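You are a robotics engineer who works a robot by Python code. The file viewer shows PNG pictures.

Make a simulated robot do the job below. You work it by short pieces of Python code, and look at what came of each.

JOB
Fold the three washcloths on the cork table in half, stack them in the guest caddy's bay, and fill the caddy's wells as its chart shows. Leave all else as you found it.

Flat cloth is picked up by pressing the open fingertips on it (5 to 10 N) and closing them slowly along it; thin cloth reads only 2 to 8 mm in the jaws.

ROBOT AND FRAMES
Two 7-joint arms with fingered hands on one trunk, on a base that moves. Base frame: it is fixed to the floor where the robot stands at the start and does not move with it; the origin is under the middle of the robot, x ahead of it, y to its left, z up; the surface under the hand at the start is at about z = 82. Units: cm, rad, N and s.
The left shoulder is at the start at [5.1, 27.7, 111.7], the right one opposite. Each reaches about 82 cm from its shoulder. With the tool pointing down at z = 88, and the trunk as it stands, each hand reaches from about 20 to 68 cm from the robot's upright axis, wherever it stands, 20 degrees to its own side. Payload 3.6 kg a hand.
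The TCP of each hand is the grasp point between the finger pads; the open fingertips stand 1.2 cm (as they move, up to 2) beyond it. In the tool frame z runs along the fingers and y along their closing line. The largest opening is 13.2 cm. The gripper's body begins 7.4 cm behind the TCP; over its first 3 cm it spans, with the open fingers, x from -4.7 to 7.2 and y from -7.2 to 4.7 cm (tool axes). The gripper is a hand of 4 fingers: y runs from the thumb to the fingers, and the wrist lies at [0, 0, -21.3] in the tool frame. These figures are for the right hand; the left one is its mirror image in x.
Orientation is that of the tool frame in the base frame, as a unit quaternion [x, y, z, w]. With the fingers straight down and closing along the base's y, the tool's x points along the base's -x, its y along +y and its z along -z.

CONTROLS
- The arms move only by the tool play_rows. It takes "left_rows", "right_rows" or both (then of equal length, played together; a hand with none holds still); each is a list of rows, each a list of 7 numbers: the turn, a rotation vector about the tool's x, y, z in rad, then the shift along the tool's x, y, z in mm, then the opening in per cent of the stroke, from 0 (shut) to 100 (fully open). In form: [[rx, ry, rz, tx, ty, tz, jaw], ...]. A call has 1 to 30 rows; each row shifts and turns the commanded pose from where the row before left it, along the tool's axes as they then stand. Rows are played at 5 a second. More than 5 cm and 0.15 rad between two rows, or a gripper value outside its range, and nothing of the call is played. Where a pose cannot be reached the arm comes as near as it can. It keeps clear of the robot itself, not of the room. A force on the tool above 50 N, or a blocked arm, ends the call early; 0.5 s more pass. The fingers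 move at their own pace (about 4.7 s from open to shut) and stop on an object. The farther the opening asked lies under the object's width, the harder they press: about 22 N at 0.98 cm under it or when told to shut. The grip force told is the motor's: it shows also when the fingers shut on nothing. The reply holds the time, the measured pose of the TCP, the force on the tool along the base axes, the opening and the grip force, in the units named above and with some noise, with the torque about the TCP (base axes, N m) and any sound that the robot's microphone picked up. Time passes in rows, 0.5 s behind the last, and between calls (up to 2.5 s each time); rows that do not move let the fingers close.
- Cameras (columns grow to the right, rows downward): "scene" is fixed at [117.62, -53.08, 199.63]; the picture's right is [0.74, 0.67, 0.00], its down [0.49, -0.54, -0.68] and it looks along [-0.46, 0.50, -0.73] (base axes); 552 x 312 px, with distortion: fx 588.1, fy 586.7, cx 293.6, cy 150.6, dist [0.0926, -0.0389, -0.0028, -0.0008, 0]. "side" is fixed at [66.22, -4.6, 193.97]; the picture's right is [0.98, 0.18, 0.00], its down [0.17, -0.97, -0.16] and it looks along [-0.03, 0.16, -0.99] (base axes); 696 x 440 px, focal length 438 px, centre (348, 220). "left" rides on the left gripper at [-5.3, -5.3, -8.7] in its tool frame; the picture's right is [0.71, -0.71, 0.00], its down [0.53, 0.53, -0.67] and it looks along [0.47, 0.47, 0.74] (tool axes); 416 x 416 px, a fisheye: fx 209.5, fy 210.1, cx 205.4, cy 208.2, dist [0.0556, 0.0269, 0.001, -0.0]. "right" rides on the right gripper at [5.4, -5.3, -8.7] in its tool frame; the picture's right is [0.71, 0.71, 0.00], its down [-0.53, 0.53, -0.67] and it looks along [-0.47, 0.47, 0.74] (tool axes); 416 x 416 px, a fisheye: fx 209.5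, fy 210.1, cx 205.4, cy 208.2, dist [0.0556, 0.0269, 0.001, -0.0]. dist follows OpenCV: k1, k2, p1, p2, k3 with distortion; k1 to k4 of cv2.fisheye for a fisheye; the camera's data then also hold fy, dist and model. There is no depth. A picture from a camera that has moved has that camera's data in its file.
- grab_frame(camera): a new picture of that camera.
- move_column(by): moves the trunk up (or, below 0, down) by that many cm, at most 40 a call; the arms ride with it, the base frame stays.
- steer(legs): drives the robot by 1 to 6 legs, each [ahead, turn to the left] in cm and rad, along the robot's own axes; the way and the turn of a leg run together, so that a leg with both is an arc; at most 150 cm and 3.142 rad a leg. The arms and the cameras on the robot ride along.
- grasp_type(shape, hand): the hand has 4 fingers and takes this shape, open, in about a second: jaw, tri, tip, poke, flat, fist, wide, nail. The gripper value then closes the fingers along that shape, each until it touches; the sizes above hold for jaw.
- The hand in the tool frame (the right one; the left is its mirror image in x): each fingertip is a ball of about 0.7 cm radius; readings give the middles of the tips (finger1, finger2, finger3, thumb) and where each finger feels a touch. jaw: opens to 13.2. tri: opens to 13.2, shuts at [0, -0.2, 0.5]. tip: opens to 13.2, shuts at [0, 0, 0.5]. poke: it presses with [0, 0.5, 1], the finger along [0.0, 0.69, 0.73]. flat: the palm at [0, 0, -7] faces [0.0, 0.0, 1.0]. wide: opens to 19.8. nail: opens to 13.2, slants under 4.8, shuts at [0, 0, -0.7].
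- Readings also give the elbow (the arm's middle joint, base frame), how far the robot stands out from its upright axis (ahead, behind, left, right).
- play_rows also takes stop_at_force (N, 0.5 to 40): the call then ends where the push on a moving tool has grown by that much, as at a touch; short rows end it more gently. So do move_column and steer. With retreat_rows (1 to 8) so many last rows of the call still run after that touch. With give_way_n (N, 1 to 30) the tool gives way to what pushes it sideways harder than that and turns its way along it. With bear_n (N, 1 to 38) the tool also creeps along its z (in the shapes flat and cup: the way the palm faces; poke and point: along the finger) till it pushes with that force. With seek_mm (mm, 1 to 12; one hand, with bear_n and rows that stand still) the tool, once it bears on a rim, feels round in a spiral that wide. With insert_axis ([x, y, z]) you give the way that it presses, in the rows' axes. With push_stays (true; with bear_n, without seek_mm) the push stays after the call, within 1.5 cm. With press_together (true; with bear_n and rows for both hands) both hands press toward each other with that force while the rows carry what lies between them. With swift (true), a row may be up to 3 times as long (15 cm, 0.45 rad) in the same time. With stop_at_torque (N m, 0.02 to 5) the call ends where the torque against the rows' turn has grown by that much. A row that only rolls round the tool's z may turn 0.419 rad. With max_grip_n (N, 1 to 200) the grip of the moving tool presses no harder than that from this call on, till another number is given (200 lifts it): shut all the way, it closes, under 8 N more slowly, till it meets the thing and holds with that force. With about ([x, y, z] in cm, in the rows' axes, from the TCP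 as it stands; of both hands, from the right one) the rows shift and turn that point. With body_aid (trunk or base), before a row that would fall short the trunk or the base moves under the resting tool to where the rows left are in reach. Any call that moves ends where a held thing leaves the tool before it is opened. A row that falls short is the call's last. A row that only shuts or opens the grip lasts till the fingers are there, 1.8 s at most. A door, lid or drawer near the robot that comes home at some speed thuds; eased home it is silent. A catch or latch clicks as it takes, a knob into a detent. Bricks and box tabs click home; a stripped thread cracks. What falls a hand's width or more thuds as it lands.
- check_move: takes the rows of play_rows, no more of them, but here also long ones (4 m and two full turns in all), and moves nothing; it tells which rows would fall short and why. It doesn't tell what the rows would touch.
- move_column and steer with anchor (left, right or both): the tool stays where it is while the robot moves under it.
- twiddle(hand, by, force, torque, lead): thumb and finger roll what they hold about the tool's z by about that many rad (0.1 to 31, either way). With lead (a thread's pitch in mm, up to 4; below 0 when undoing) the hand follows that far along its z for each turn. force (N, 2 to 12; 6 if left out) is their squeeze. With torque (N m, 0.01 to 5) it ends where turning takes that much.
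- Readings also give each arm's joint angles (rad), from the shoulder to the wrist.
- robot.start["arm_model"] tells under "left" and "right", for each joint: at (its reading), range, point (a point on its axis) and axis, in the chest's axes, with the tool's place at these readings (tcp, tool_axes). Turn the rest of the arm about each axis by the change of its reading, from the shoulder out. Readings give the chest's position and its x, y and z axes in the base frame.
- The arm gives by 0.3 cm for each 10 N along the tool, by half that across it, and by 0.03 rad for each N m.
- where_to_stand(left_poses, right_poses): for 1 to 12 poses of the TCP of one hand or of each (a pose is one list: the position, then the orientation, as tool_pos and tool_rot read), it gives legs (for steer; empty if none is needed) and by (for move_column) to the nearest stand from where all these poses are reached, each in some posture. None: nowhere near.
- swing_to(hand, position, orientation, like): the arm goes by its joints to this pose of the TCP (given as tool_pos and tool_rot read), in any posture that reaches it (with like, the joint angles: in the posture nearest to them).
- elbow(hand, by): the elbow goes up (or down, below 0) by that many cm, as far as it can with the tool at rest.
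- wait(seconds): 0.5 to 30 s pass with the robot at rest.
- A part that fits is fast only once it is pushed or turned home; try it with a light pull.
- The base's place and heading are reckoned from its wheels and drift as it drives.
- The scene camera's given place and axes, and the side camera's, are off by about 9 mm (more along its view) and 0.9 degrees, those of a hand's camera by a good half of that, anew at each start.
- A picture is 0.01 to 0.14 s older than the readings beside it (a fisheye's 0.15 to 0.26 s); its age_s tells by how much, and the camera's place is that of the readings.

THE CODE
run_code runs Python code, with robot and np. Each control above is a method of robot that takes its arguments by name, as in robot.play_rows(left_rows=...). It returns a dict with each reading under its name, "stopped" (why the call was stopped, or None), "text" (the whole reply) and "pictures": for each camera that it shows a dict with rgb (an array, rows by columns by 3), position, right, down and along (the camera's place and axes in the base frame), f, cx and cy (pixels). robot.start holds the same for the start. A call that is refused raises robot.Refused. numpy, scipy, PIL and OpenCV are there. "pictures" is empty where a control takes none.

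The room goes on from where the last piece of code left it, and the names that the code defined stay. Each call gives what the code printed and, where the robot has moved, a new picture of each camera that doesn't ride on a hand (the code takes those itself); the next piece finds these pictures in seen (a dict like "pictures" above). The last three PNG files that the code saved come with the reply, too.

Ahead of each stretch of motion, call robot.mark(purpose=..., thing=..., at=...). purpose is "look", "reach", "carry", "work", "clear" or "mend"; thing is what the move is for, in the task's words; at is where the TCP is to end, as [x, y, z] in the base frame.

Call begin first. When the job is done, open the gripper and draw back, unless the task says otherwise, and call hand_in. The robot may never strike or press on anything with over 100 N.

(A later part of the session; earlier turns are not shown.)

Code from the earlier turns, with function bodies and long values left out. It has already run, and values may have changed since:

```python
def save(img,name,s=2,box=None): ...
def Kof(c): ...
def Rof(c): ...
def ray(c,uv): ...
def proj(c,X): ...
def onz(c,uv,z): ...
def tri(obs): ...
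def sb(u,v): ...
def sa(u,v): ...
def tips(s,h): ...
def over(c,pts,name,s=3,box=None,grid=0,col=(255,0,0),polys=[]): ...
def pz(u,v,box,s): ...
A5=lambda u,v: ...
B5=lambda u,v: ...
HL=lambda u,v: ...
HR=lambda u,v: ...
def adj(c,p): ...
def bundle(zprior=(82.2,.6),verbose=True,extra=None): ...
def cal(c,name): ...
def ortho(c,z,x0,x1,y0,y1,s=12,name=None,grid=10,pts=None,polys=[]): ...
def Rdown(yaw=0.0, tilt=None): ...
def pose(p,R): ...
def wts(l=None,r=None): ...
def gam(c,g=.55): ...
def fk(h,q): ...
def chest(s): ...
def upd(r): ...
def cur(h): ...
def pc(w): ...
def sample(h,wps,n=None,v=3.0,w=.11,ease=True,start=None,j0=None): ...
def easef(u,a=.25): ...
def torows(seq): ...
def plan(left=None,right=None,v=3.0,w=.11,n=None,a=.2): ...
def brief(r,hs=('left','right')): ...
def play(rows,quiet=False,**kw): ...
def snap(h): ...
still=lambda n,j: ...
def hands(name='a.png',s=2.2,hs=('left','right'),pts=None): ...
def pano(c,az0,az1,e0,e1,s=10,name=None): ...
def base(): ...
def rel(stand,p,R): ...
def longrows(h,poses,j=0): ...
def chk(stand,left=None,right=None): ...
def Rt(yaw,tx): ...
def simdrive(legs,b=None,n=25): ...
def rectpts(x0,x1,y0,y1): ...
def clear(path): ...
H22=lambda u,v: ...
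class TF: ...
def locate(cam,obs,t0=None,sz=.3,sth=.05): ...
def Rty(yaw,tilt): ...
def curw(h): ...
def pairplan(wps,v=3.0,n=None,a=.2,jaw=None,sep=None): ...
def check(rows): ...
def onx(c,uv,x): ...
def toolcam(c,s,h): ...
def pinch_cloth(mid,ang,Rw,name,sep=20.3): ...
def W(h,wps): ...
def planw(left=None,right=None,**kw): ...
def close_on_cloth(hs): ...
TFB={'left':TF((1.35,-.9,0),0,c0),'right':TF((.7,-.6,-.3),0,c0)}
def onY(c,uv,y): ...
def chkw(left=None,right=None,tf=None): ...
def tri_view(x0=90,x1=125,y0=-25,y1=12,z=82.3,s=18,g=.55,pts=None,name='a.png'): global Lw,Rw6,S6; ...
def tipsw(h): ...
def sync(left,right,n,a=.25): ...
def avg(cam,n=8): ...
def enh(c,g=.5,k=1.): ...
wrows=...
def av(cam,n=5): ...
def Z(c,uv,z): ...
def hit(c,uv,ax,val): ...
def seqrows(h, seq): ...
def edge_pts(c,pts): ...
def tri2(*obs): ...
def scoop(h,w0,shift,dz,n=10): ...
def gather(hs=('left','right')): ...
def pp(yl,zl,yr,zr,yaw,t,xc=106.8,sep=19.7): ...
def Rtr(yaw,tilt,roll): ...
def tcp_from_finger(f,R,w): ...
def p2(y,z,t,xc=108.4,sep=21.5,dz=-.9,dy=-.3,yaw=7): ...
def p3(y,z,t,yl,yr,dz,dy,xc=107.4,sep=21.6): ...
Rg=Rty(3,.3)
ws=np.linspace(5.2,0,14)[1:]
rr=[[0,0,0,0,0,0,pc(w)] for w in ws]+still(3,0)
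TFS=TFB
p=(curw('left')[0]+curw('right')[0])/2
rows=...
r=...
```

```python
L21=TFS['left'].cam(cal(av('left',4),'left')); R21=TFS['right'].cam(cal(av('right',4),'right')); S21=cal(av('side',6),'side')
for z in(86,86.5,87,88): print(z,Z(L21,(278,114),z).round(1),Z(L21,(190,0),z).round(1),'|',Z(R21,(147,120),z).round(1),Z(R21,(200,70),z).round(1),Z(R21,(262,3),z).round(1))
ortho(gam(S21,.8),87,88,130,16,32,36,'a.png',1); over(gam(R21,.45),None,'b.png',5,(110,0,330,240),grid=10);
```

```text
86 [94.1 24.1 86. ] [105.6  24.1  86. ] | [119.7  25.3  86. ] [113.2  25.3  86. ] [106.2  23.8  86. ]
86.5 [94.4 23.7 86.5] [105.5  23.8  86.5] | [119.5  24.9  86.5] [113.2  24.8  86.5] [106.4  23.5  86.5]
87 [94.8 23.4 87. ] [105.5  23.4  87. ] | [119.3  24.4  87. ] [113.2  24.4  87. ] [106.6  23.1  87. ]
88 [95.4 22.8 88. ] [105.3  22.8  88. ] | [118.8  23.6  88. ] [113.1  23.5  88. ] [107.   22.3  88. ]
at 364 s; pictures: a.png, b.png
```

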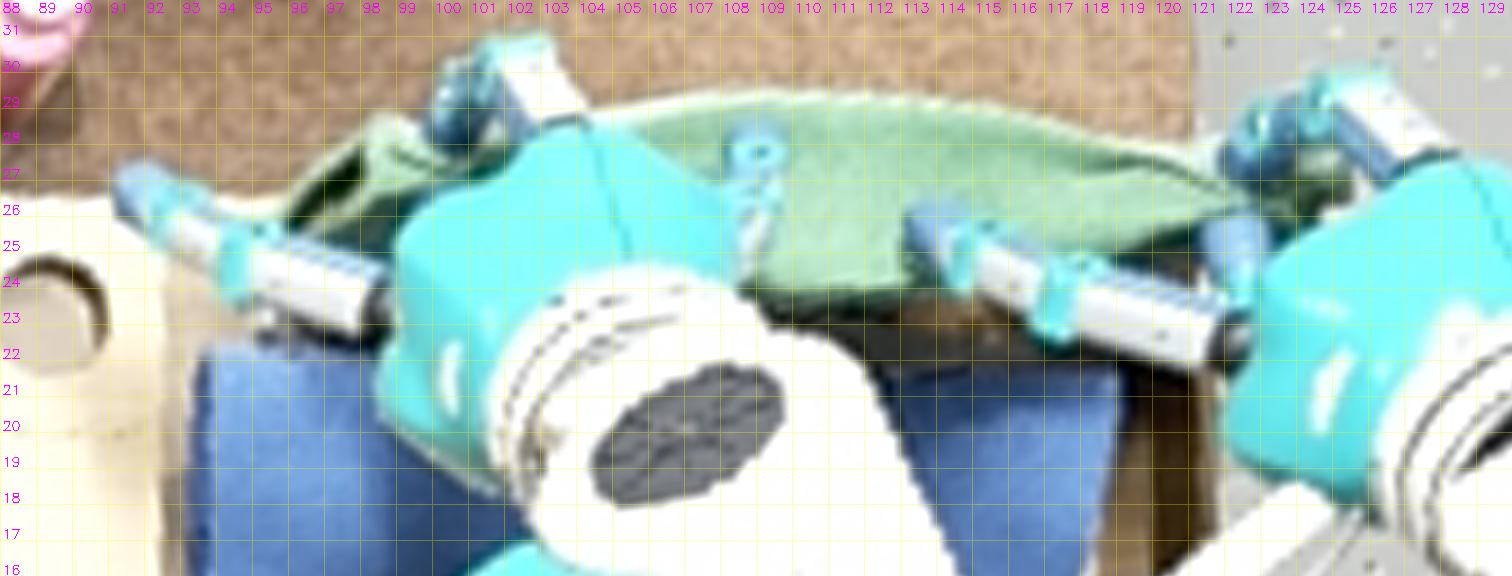

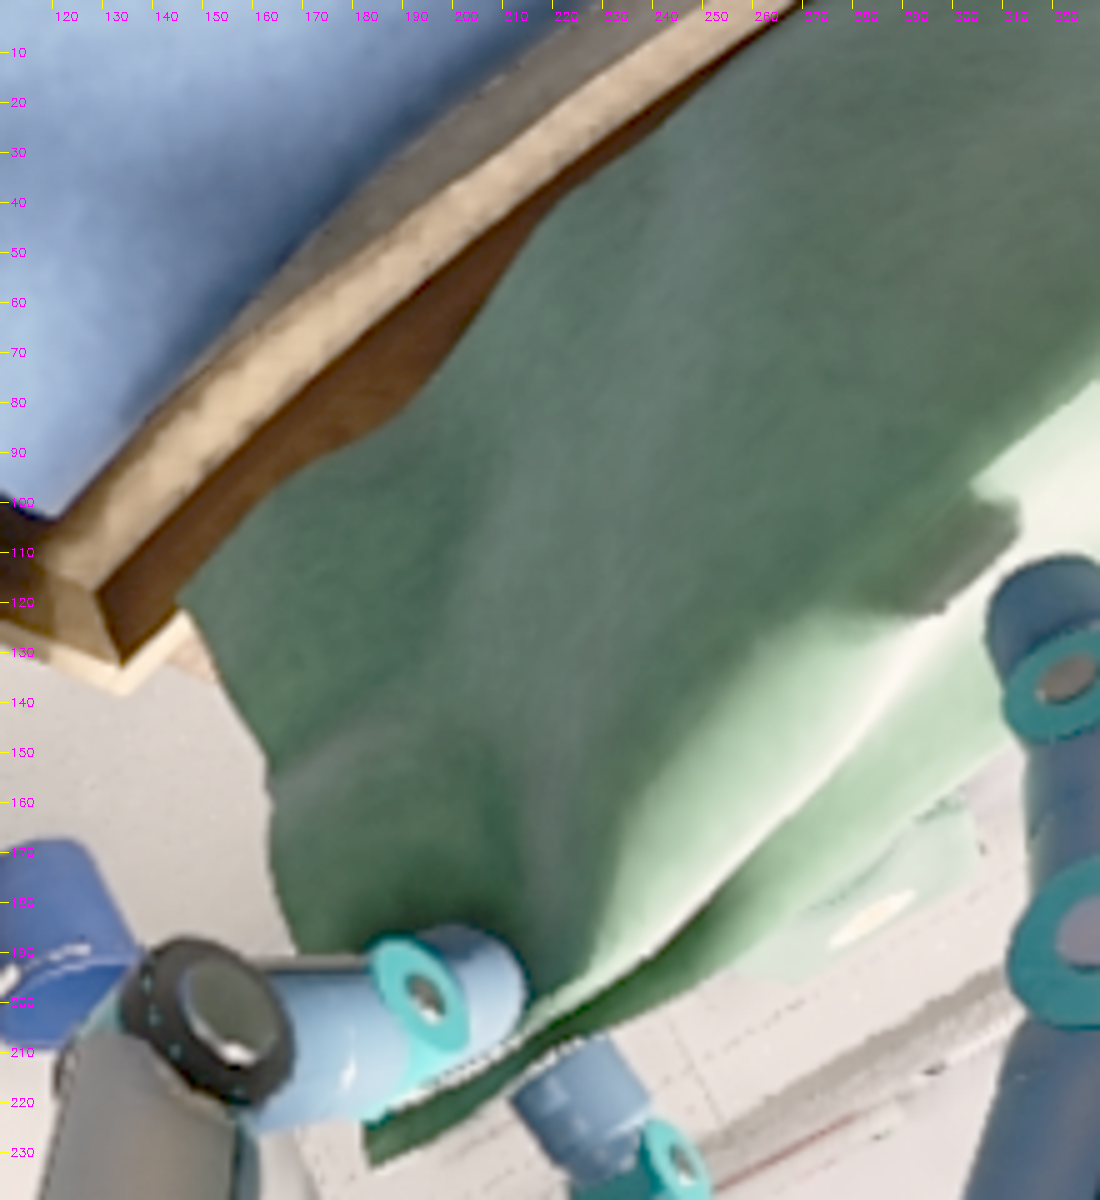

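```python
robot.mark(purpose='work',thing='green washcloth',at=[97.2,14.3,87.4])
rows=pairplan([((107.4,23.4,95.2),-1.8,Rty(5,36),0),((107.4,20.9,92.6),-1.8,Rty(5,31),0),((107.4,17.4,89.8),-1.8,Rty(5,24),0),((107.4,14.2,87.4),-1.8,Rty(5,19),0)],n=15,a=.25)
if check(rows): r=play(rows)
ps=hands('a.png'); S20=cal(av('side',6),'side'); ortho(gam(S20,1.0),85,88,126,6,28,40,'b.png',1);
```

```text
['every row is in reach']
t 367.9 stopped: None
  left pos [95.89, 15.38, 87.43] rot [-0.043, 0.985, 0.164, -0.008] F [0.1, 0.2, 0.0] w 1.4 gf 21.3 elb [75.0, -10.8, 110.62]
  right pos [116.73, 14.49, 87.68] rot [-0.044, 0.985, 0.166, -0.009] F [-0.3, 0.2, 0.9] w 1.4 gf 21.7 elb [136.49, -14.02, 111.51]
  + left joints allow a turn about the tool's z of [0.873, -5.411]
  + right joints allow a turn about the tool's z of [2.269, -3.665]
at 368 s; pictures: scene, side, a.png, b.png
```

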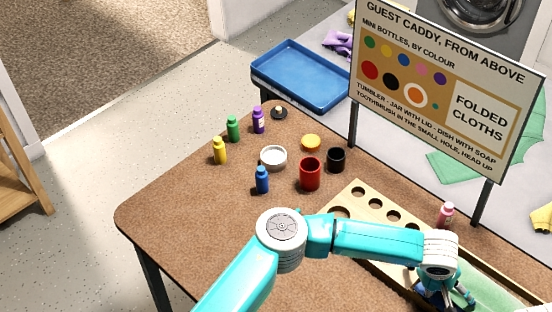

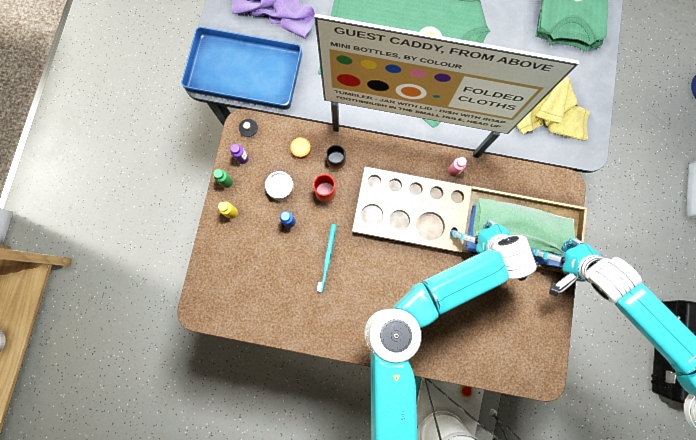

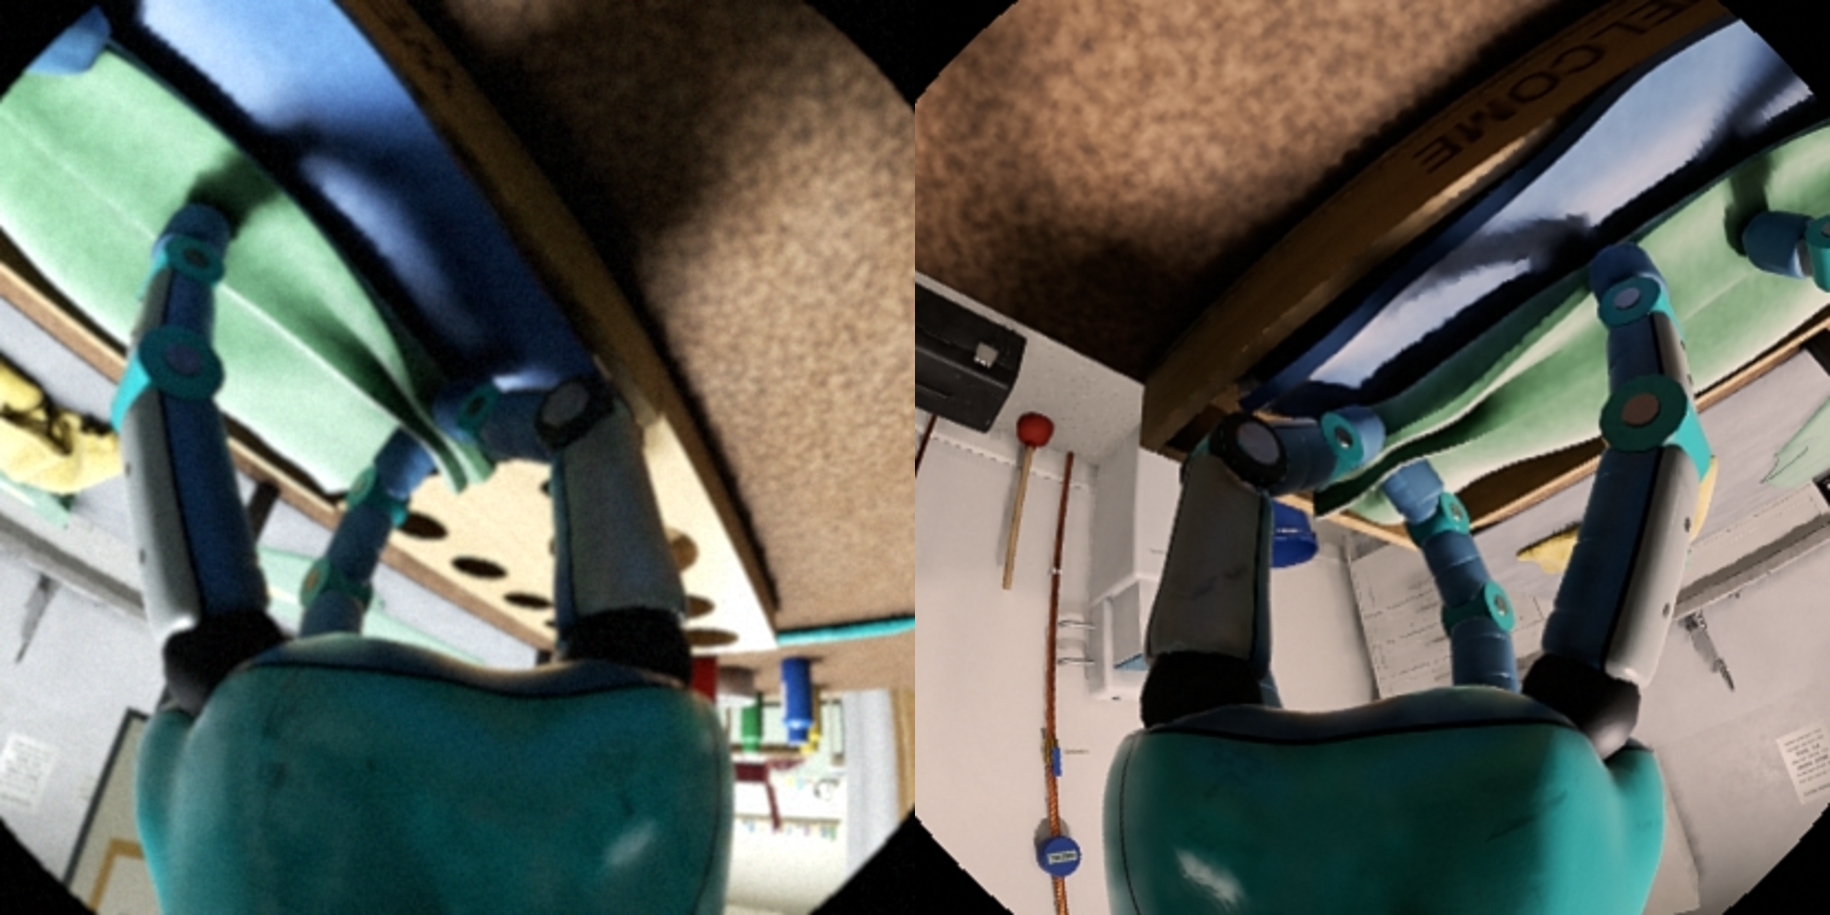

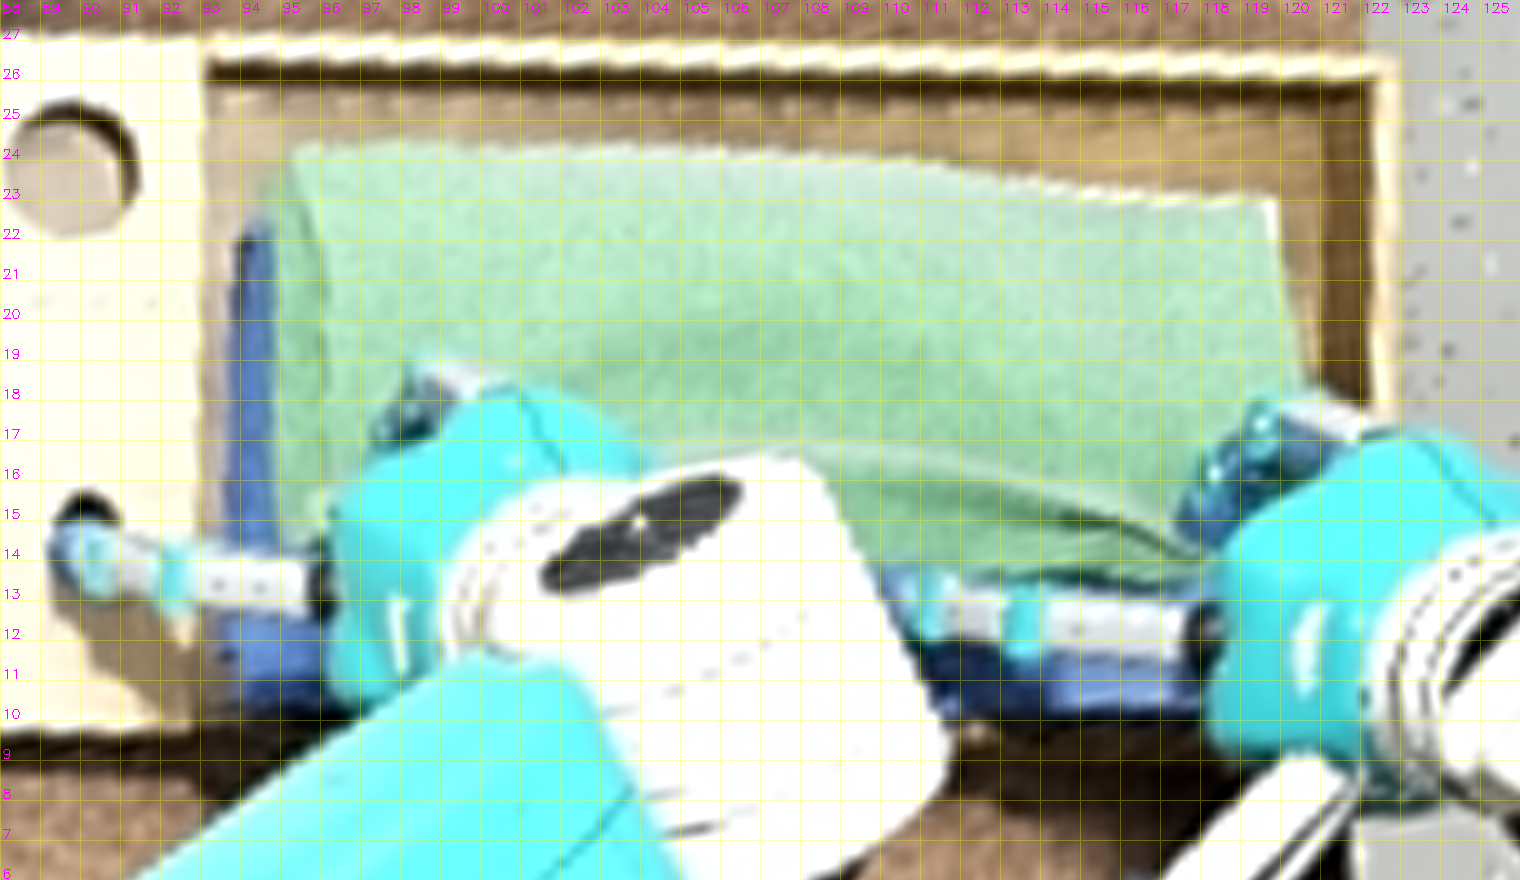

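```python
robot.mark(purpose='clear',thing='green washcloth',at=[97.2,11,92])
J=pc(3.4)
r=play({'left_rows':[[0,0,0,0,0,0,J]],'right_rows':[[0,0,0,0,0,0,J]]},quiet=True); print(r['stopped'])
pl,pr=curw('left')[0],curw('right')[0]; R_=Rty(5,22)
rows=sync([(pl+[0,-.8,2.8],R_,J),(pl+[0,-3.5,5],Rty(5,28),J)],[(pr+[0,-.8,2.8],R_,J),(pr+[0,-3.5,5],Rty(5,28),J)],6)
if check(rows): r=play(rows)
ps=hands('a.png'); S20=cal(av('side',6),'side'); ortho(gam(S20,1.0),85.3,88,126,6,28,40,'b.png',1);
```

```text
None
['every row is in reach']
t 370.8 stopped: None
  left pos [95.81, 11.93, 92.43] rot [-0.044, 0.969, 0.243, -0.009] F [0.0, 0.1, 0.1] w 3.53 gf 0.1 elb [71.19, -11.91, 113.4]
  right pos [116.72, 11.04, 92.75] rot [-0.043, 0.97, 0.24, -0.012] F [-0.3, 0.1, 1.4] w 3.53 gf 0.0 elb [141.8, -14.5, 115.69]
  + left joints allow a turn about the tool's z of [1.222, -5.411]
  + right joints allow a turn about the tool's z of [1.92, -4.189]
at 371 s; pictures: scene, side, a.png, b.png
```

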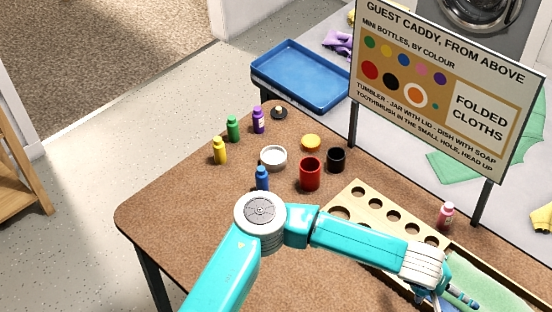

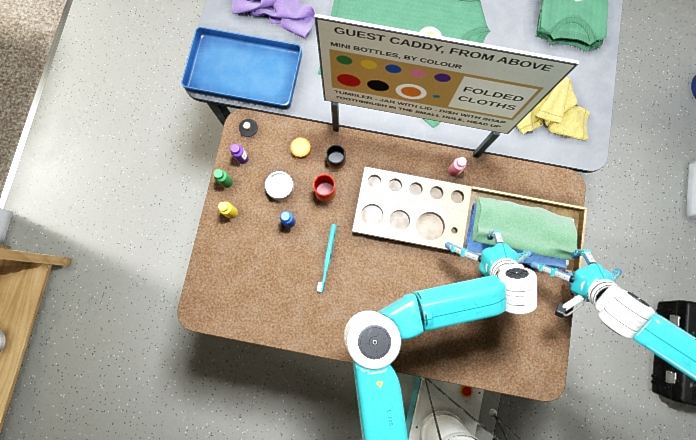

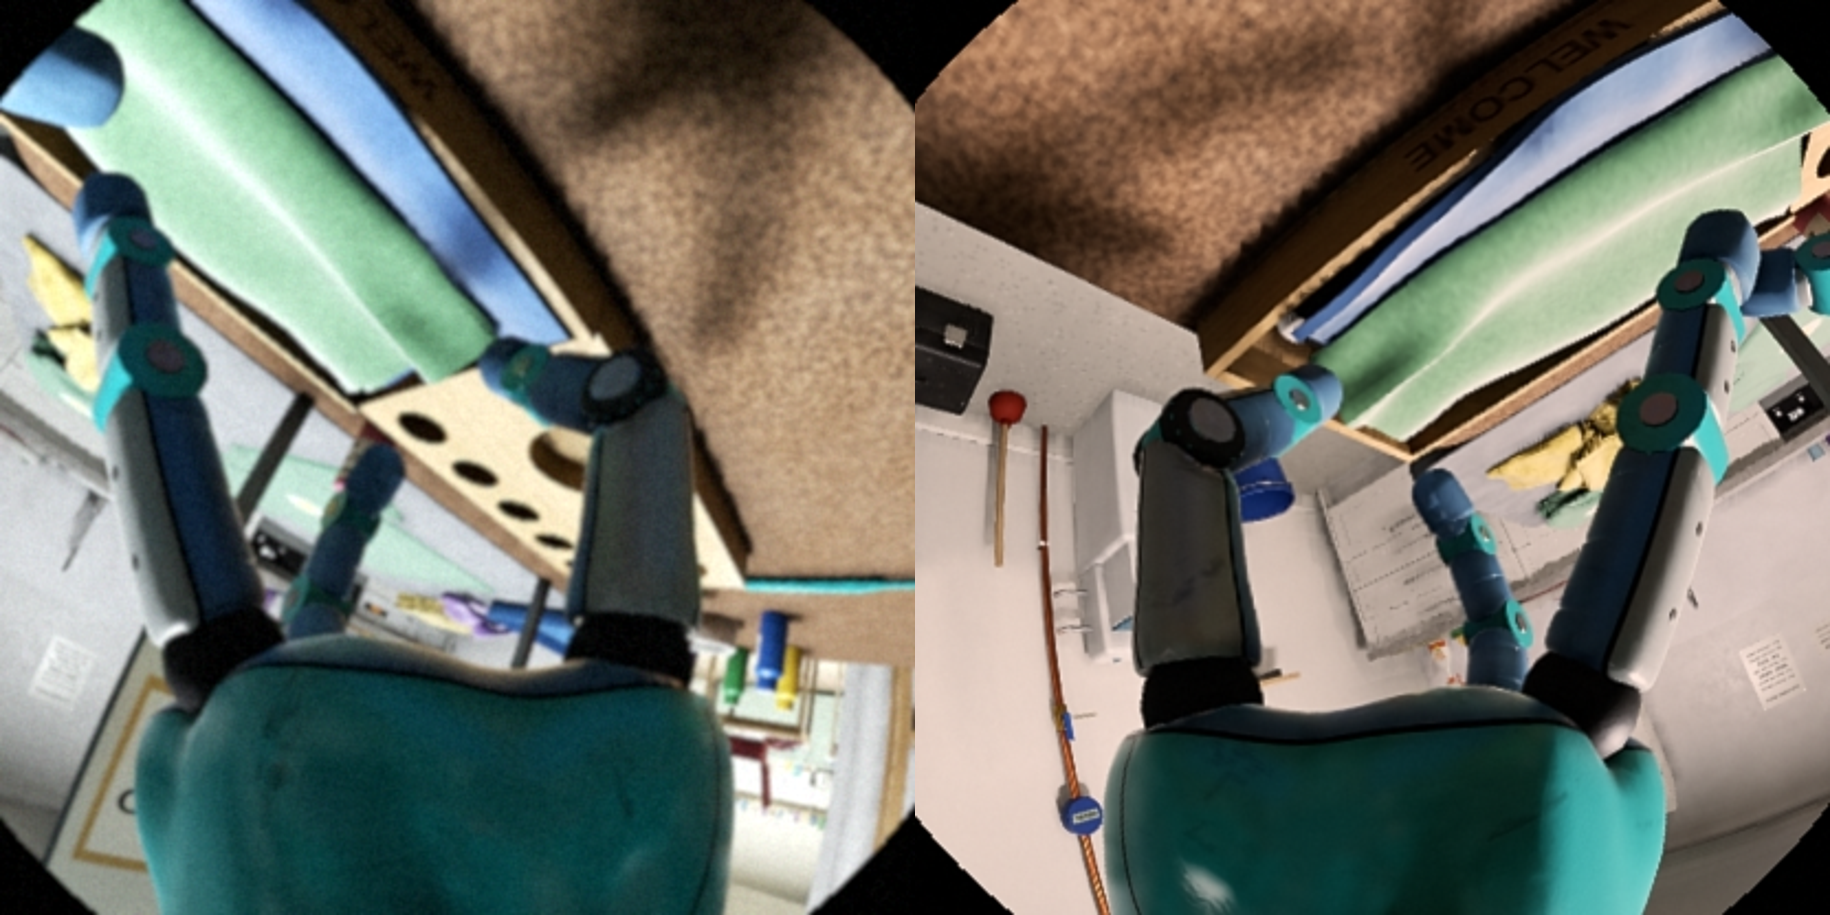

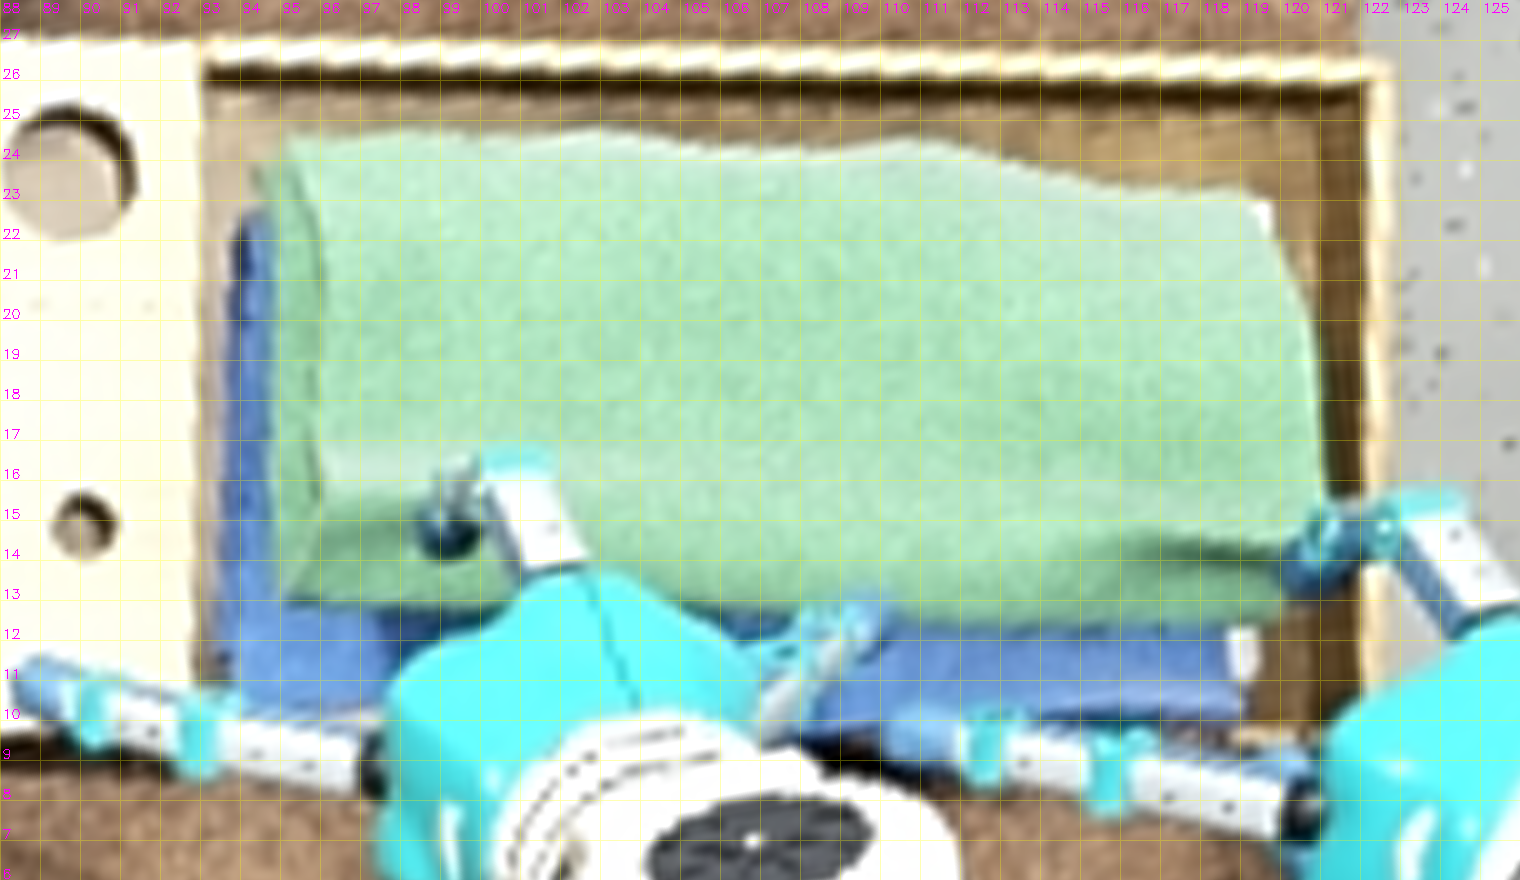

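```python
L22=TFS['left'].cam(cal(av('left',4),'left')); R22=TFS['right'].cam(cal(av('right',4),'right')); C22=cal(av('scene',6),'scene')
sp=proj(S20,np.array([[96.0,15.3,85.3],[95.2,13.0,85.3],[95.3,24.5,85.3],[121.1,14.6,85.3]]))
print(tri2((L22,(193,174)),(S20,sp[0])),tri2((L22,(226,150)),(S20,sp[1])),tri2((L22,(159,178)),(S20,sp[2])))
over(gam(L22,.8),None,'a.png',6,(110,90,290,210),grid=10); over(gam(R22,.8),None,'b.png',6,(130,110,330,220),grid=10); over(C22,None,'c.png',8,(400,235,552,312),grid=10);
```

```text
(array([95.55, 15.03, 88.12]), [0.39, 0.39]) (array([95.16, 13.  , 85.6 ]), [0.06, 0.06]) (array([95.11, 24.34, 85.63]), [0.12, 0.12])
at 371 s; pictures: a.png, b.png, c.png
```

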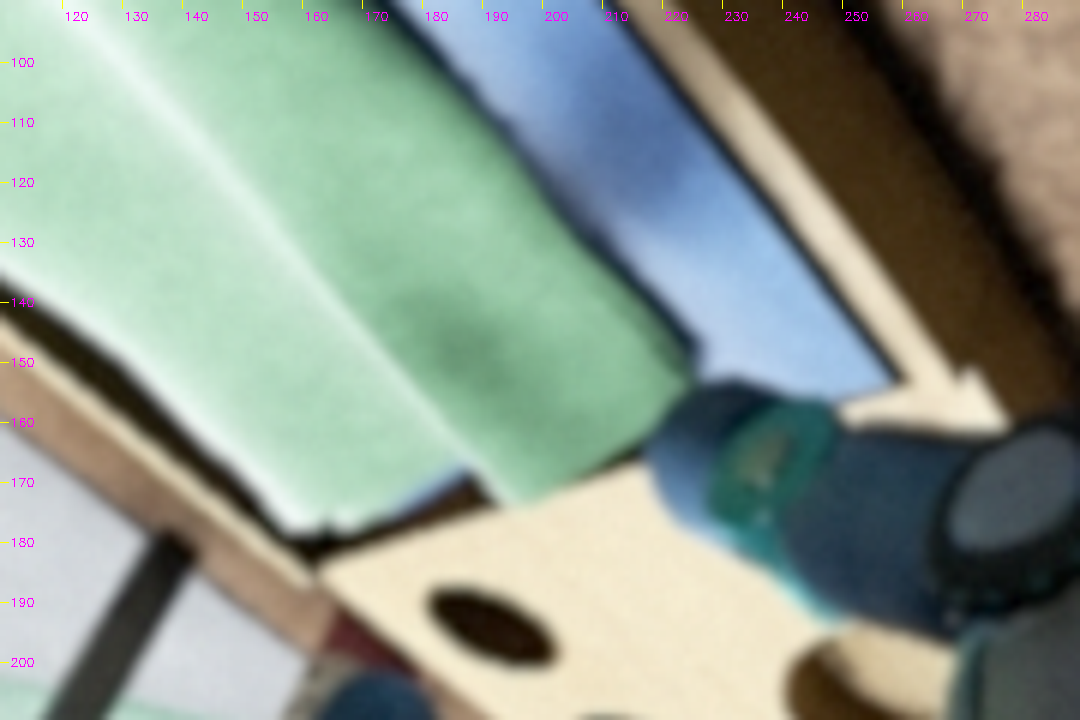

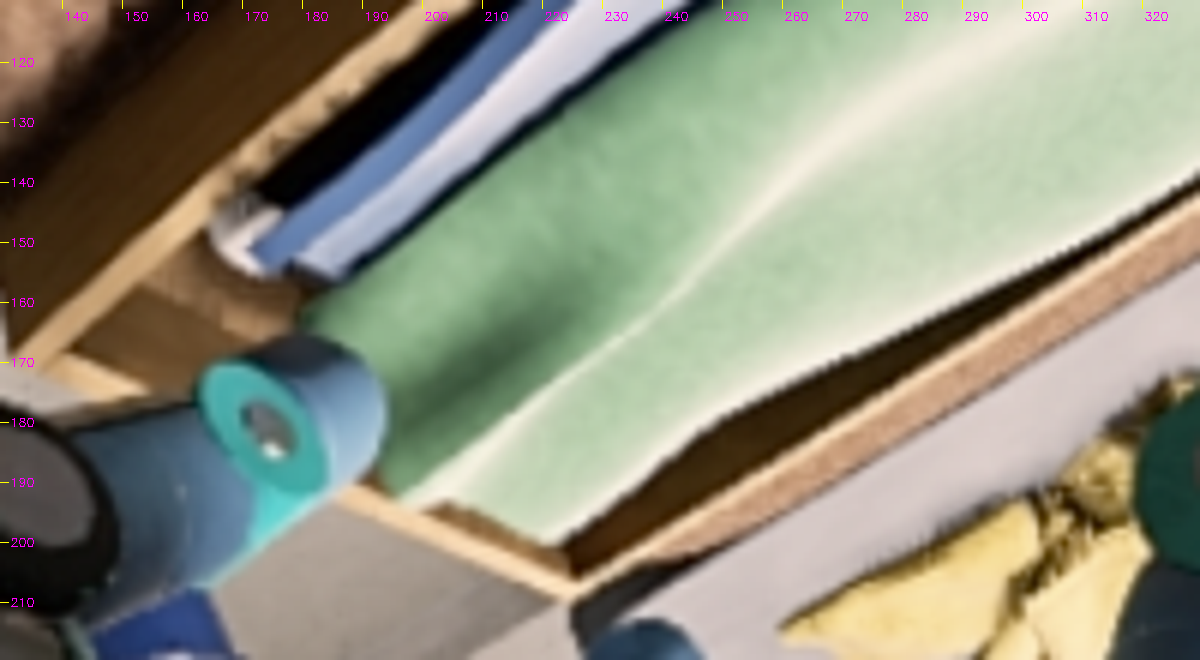

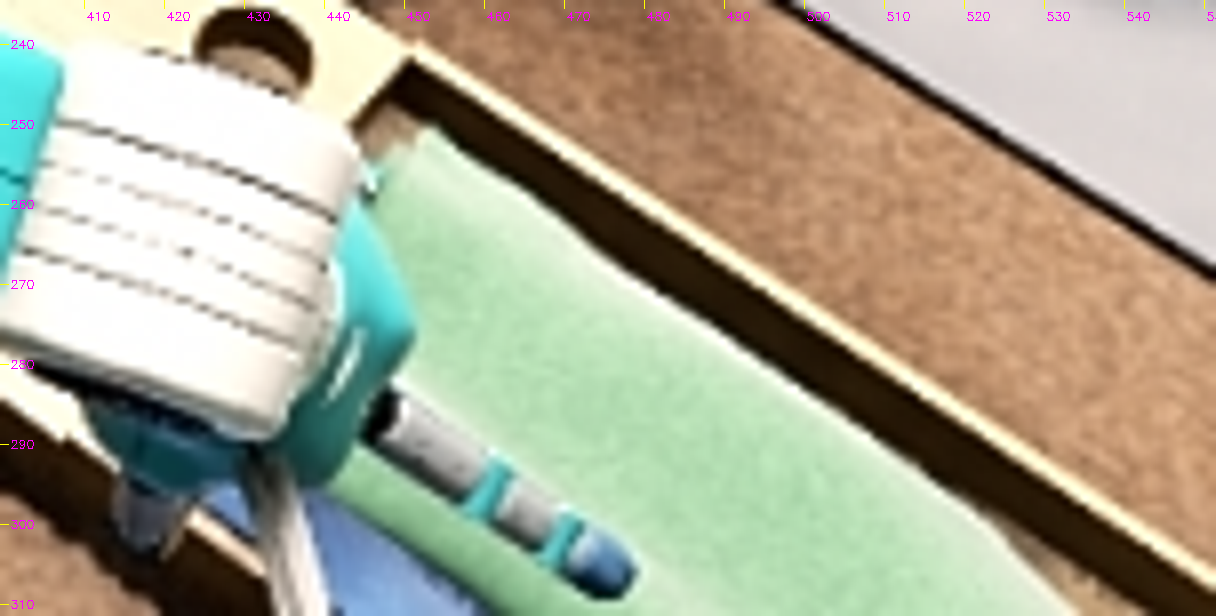

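```python
Rp=Rty(-1,11)
chkw(left=[((107.5,15.8,90),Rp),((107.5,14.8,84.4),Rp),((107.5,16.1,84.4),Rp)])
rows=sync([((101,13.2,92.6),Rty(2,20),pc(1.5)),((107.4,15.7,90.0),Rp,0)],[((124,6,95),Rty(5,18),pc(5)),((130,-4,98),Rty(0,5),pc(6))],10)
ok=check(rows)
```

```text
['every row is in reach']
['every row is in reach']
at 371 s; pictures: scene, side
```

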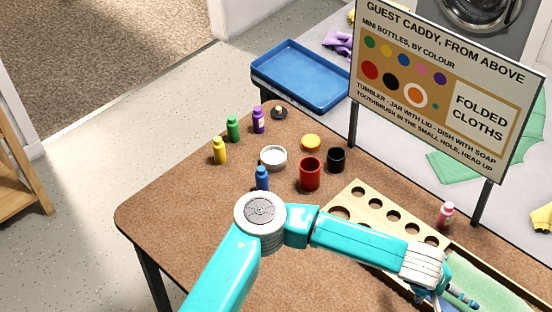

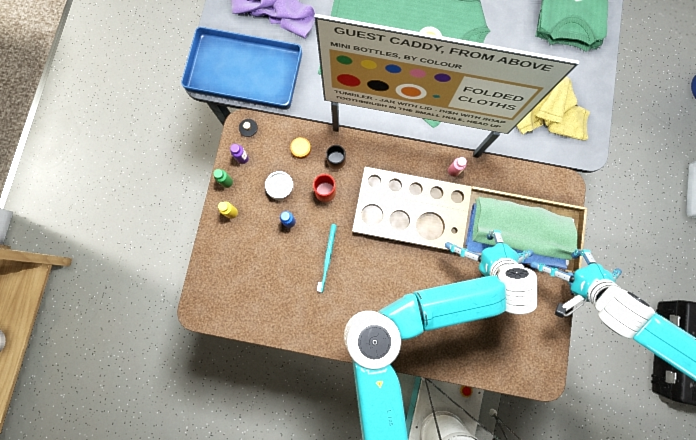

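```python
robot.mark(purpose='work',thing='stack of washcloths',at=[107.4,14.8,84.3])
r=play(rows)
rows2=planw(left=[((107.4,15.7,88.2),Rp),((107.4,14.8,86),Rp),((107.4,14.7,83.6),Rp)],n=12,a=.1)
r=play(rows2,stop_at_force=4); print(tipsw('left').round(2))
ps=hands('a.png',hs=('left',)); S20=cal(av('side',4),'side'); ortho(gam(S20,1.0),85,88,126,6,28,40,'b.png',1);
```

```text
t 373.3 stopped: None
  left pos [106.19, 16.51, 89.99] rot [0.01, 0.995, 0.096, 0.0] F [-0.1, -0.1, 0.0] w 0.0 gf 2.9 elb [88.31, -10.5, 111.58]
  right pos [129.37, -3.46, 98.31] rot [0.0, 0.999, 0.045, 0.001] F [0.2, 0.5, 0.4] w 5.92 gf 0.0 elb [154.28, -20.2, 120.1]
  + left joints allow a turn about the tool's z of [0.524, -5.411]
  + right joints allow a turn about the tool's z of [1.92, -4.014]
t 375.9 stopped: stopped in row 9 (left hand): the force on the tool changed by as much as was asked; the commanded pose now lies on the row's line, as far along as the tool got
  left pos [105.97, 15.78, 86.32] rot [0.01, 0.995, 0.097, -0.001] F [0.0, 1.2, 2.8] w 0.0 gf 22.1 elb [87.21, -10.29, 109.7]
  + left joints allow a turn about the tool's z of [0.524, -5.411]
  + stopped in row 9 (left hand) the force on the tool changed by as much as was asked; the commanded pose now lies on the row's line, as far along as the tool got
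[[115.55  14.73  86.23]
 [107.27  15.31  86.11]
 [ 99.65  15.15  86.03]
 [107.28  14.7   85.91]]
at 376 s; pictures: scene, side, a.png, b.png
```

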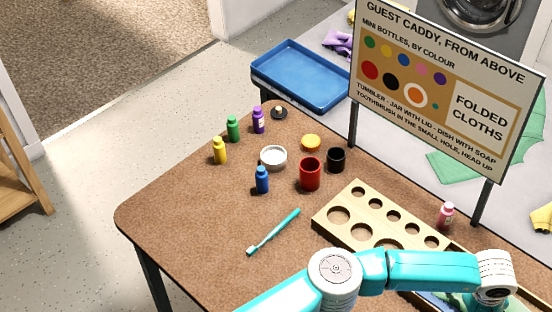

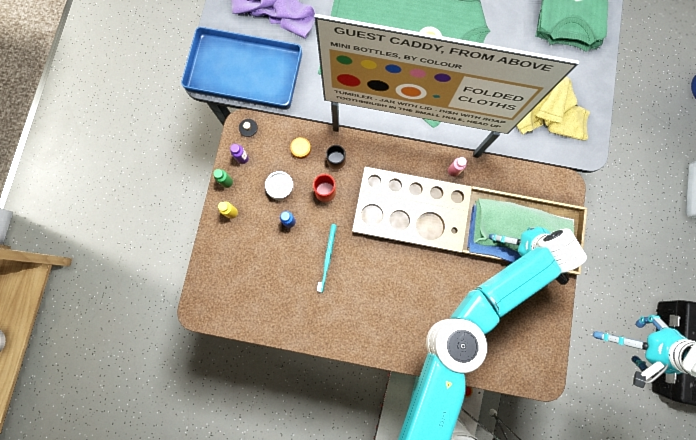

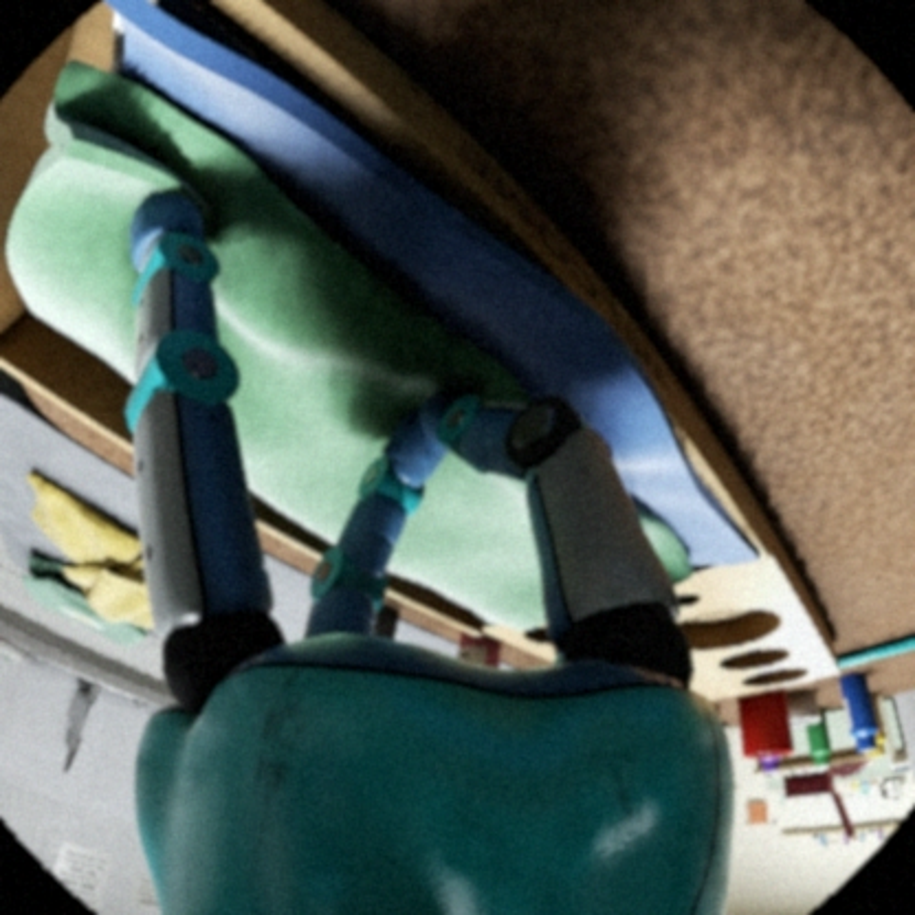

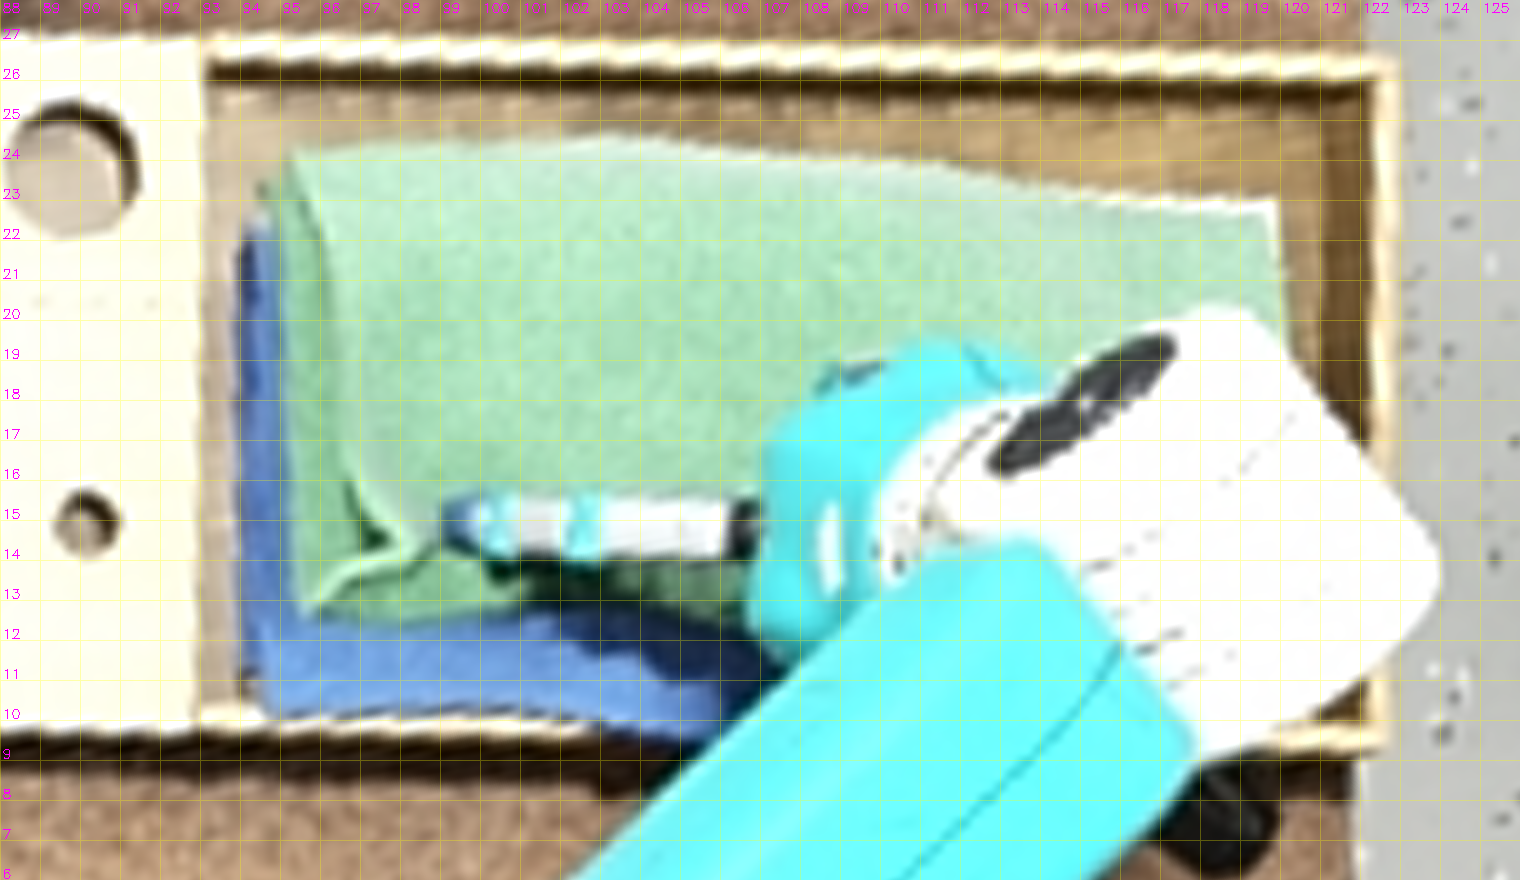

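```python
rows={'left_rows':wrows('left',(0,0,-.15),1,0)+wrows('left',(0,1.4,-.05),5,0)+still(1,0)}
r=play(rows)
robot.mark(purpose='clear',thing='stack of washcloths',at=[105,9,94])
p=curw('left')[0]
r=play(planw(left=[(p+[0,0,2.5],Rp,0),(p+[-1,-2.5,6],Rty(-1,18),pc(1.5)),(p+[-3,-8,8],Rty(-1,22),pc(4))],n=9))
ps=hands('a.png',hs=('left',)); S20=cal(av('side',6),'side'); ortho(gam(S20,1.0),85.3,88,126,6,28,40,'b.png',1);
C22=cal(av('scene',6),'scene'); over(C22,None,'c.png',8,(400,235,552,312),grid=10);
```

```text
t 377.5 stopped: None
  left pos [106.0, 17.0, 86.07] rot [0.01, 0.995, 0.096, 0.0] F [-0.5, -2.1, 4.1] w 0.0 gf 22.2 elb [89.51, -10.8, 109.5]
  + left joints allow a turn about the tool's z of [0.524, -5.411]
t 379.8 stopped: None
  left pos [103.01, 9.09, 93.99] rot [0.008, 0.982, 0.19, 0.002] F [-0.2, -0.1, 0.3] w 3.95 gf 0.1 elb [76.3, -10.59, 114.8]
  + left joints allow a turn about the tool's z of [1.047, -5.236]
at 380 s; pictures: scene, side, a.png, b.png, c.png
```

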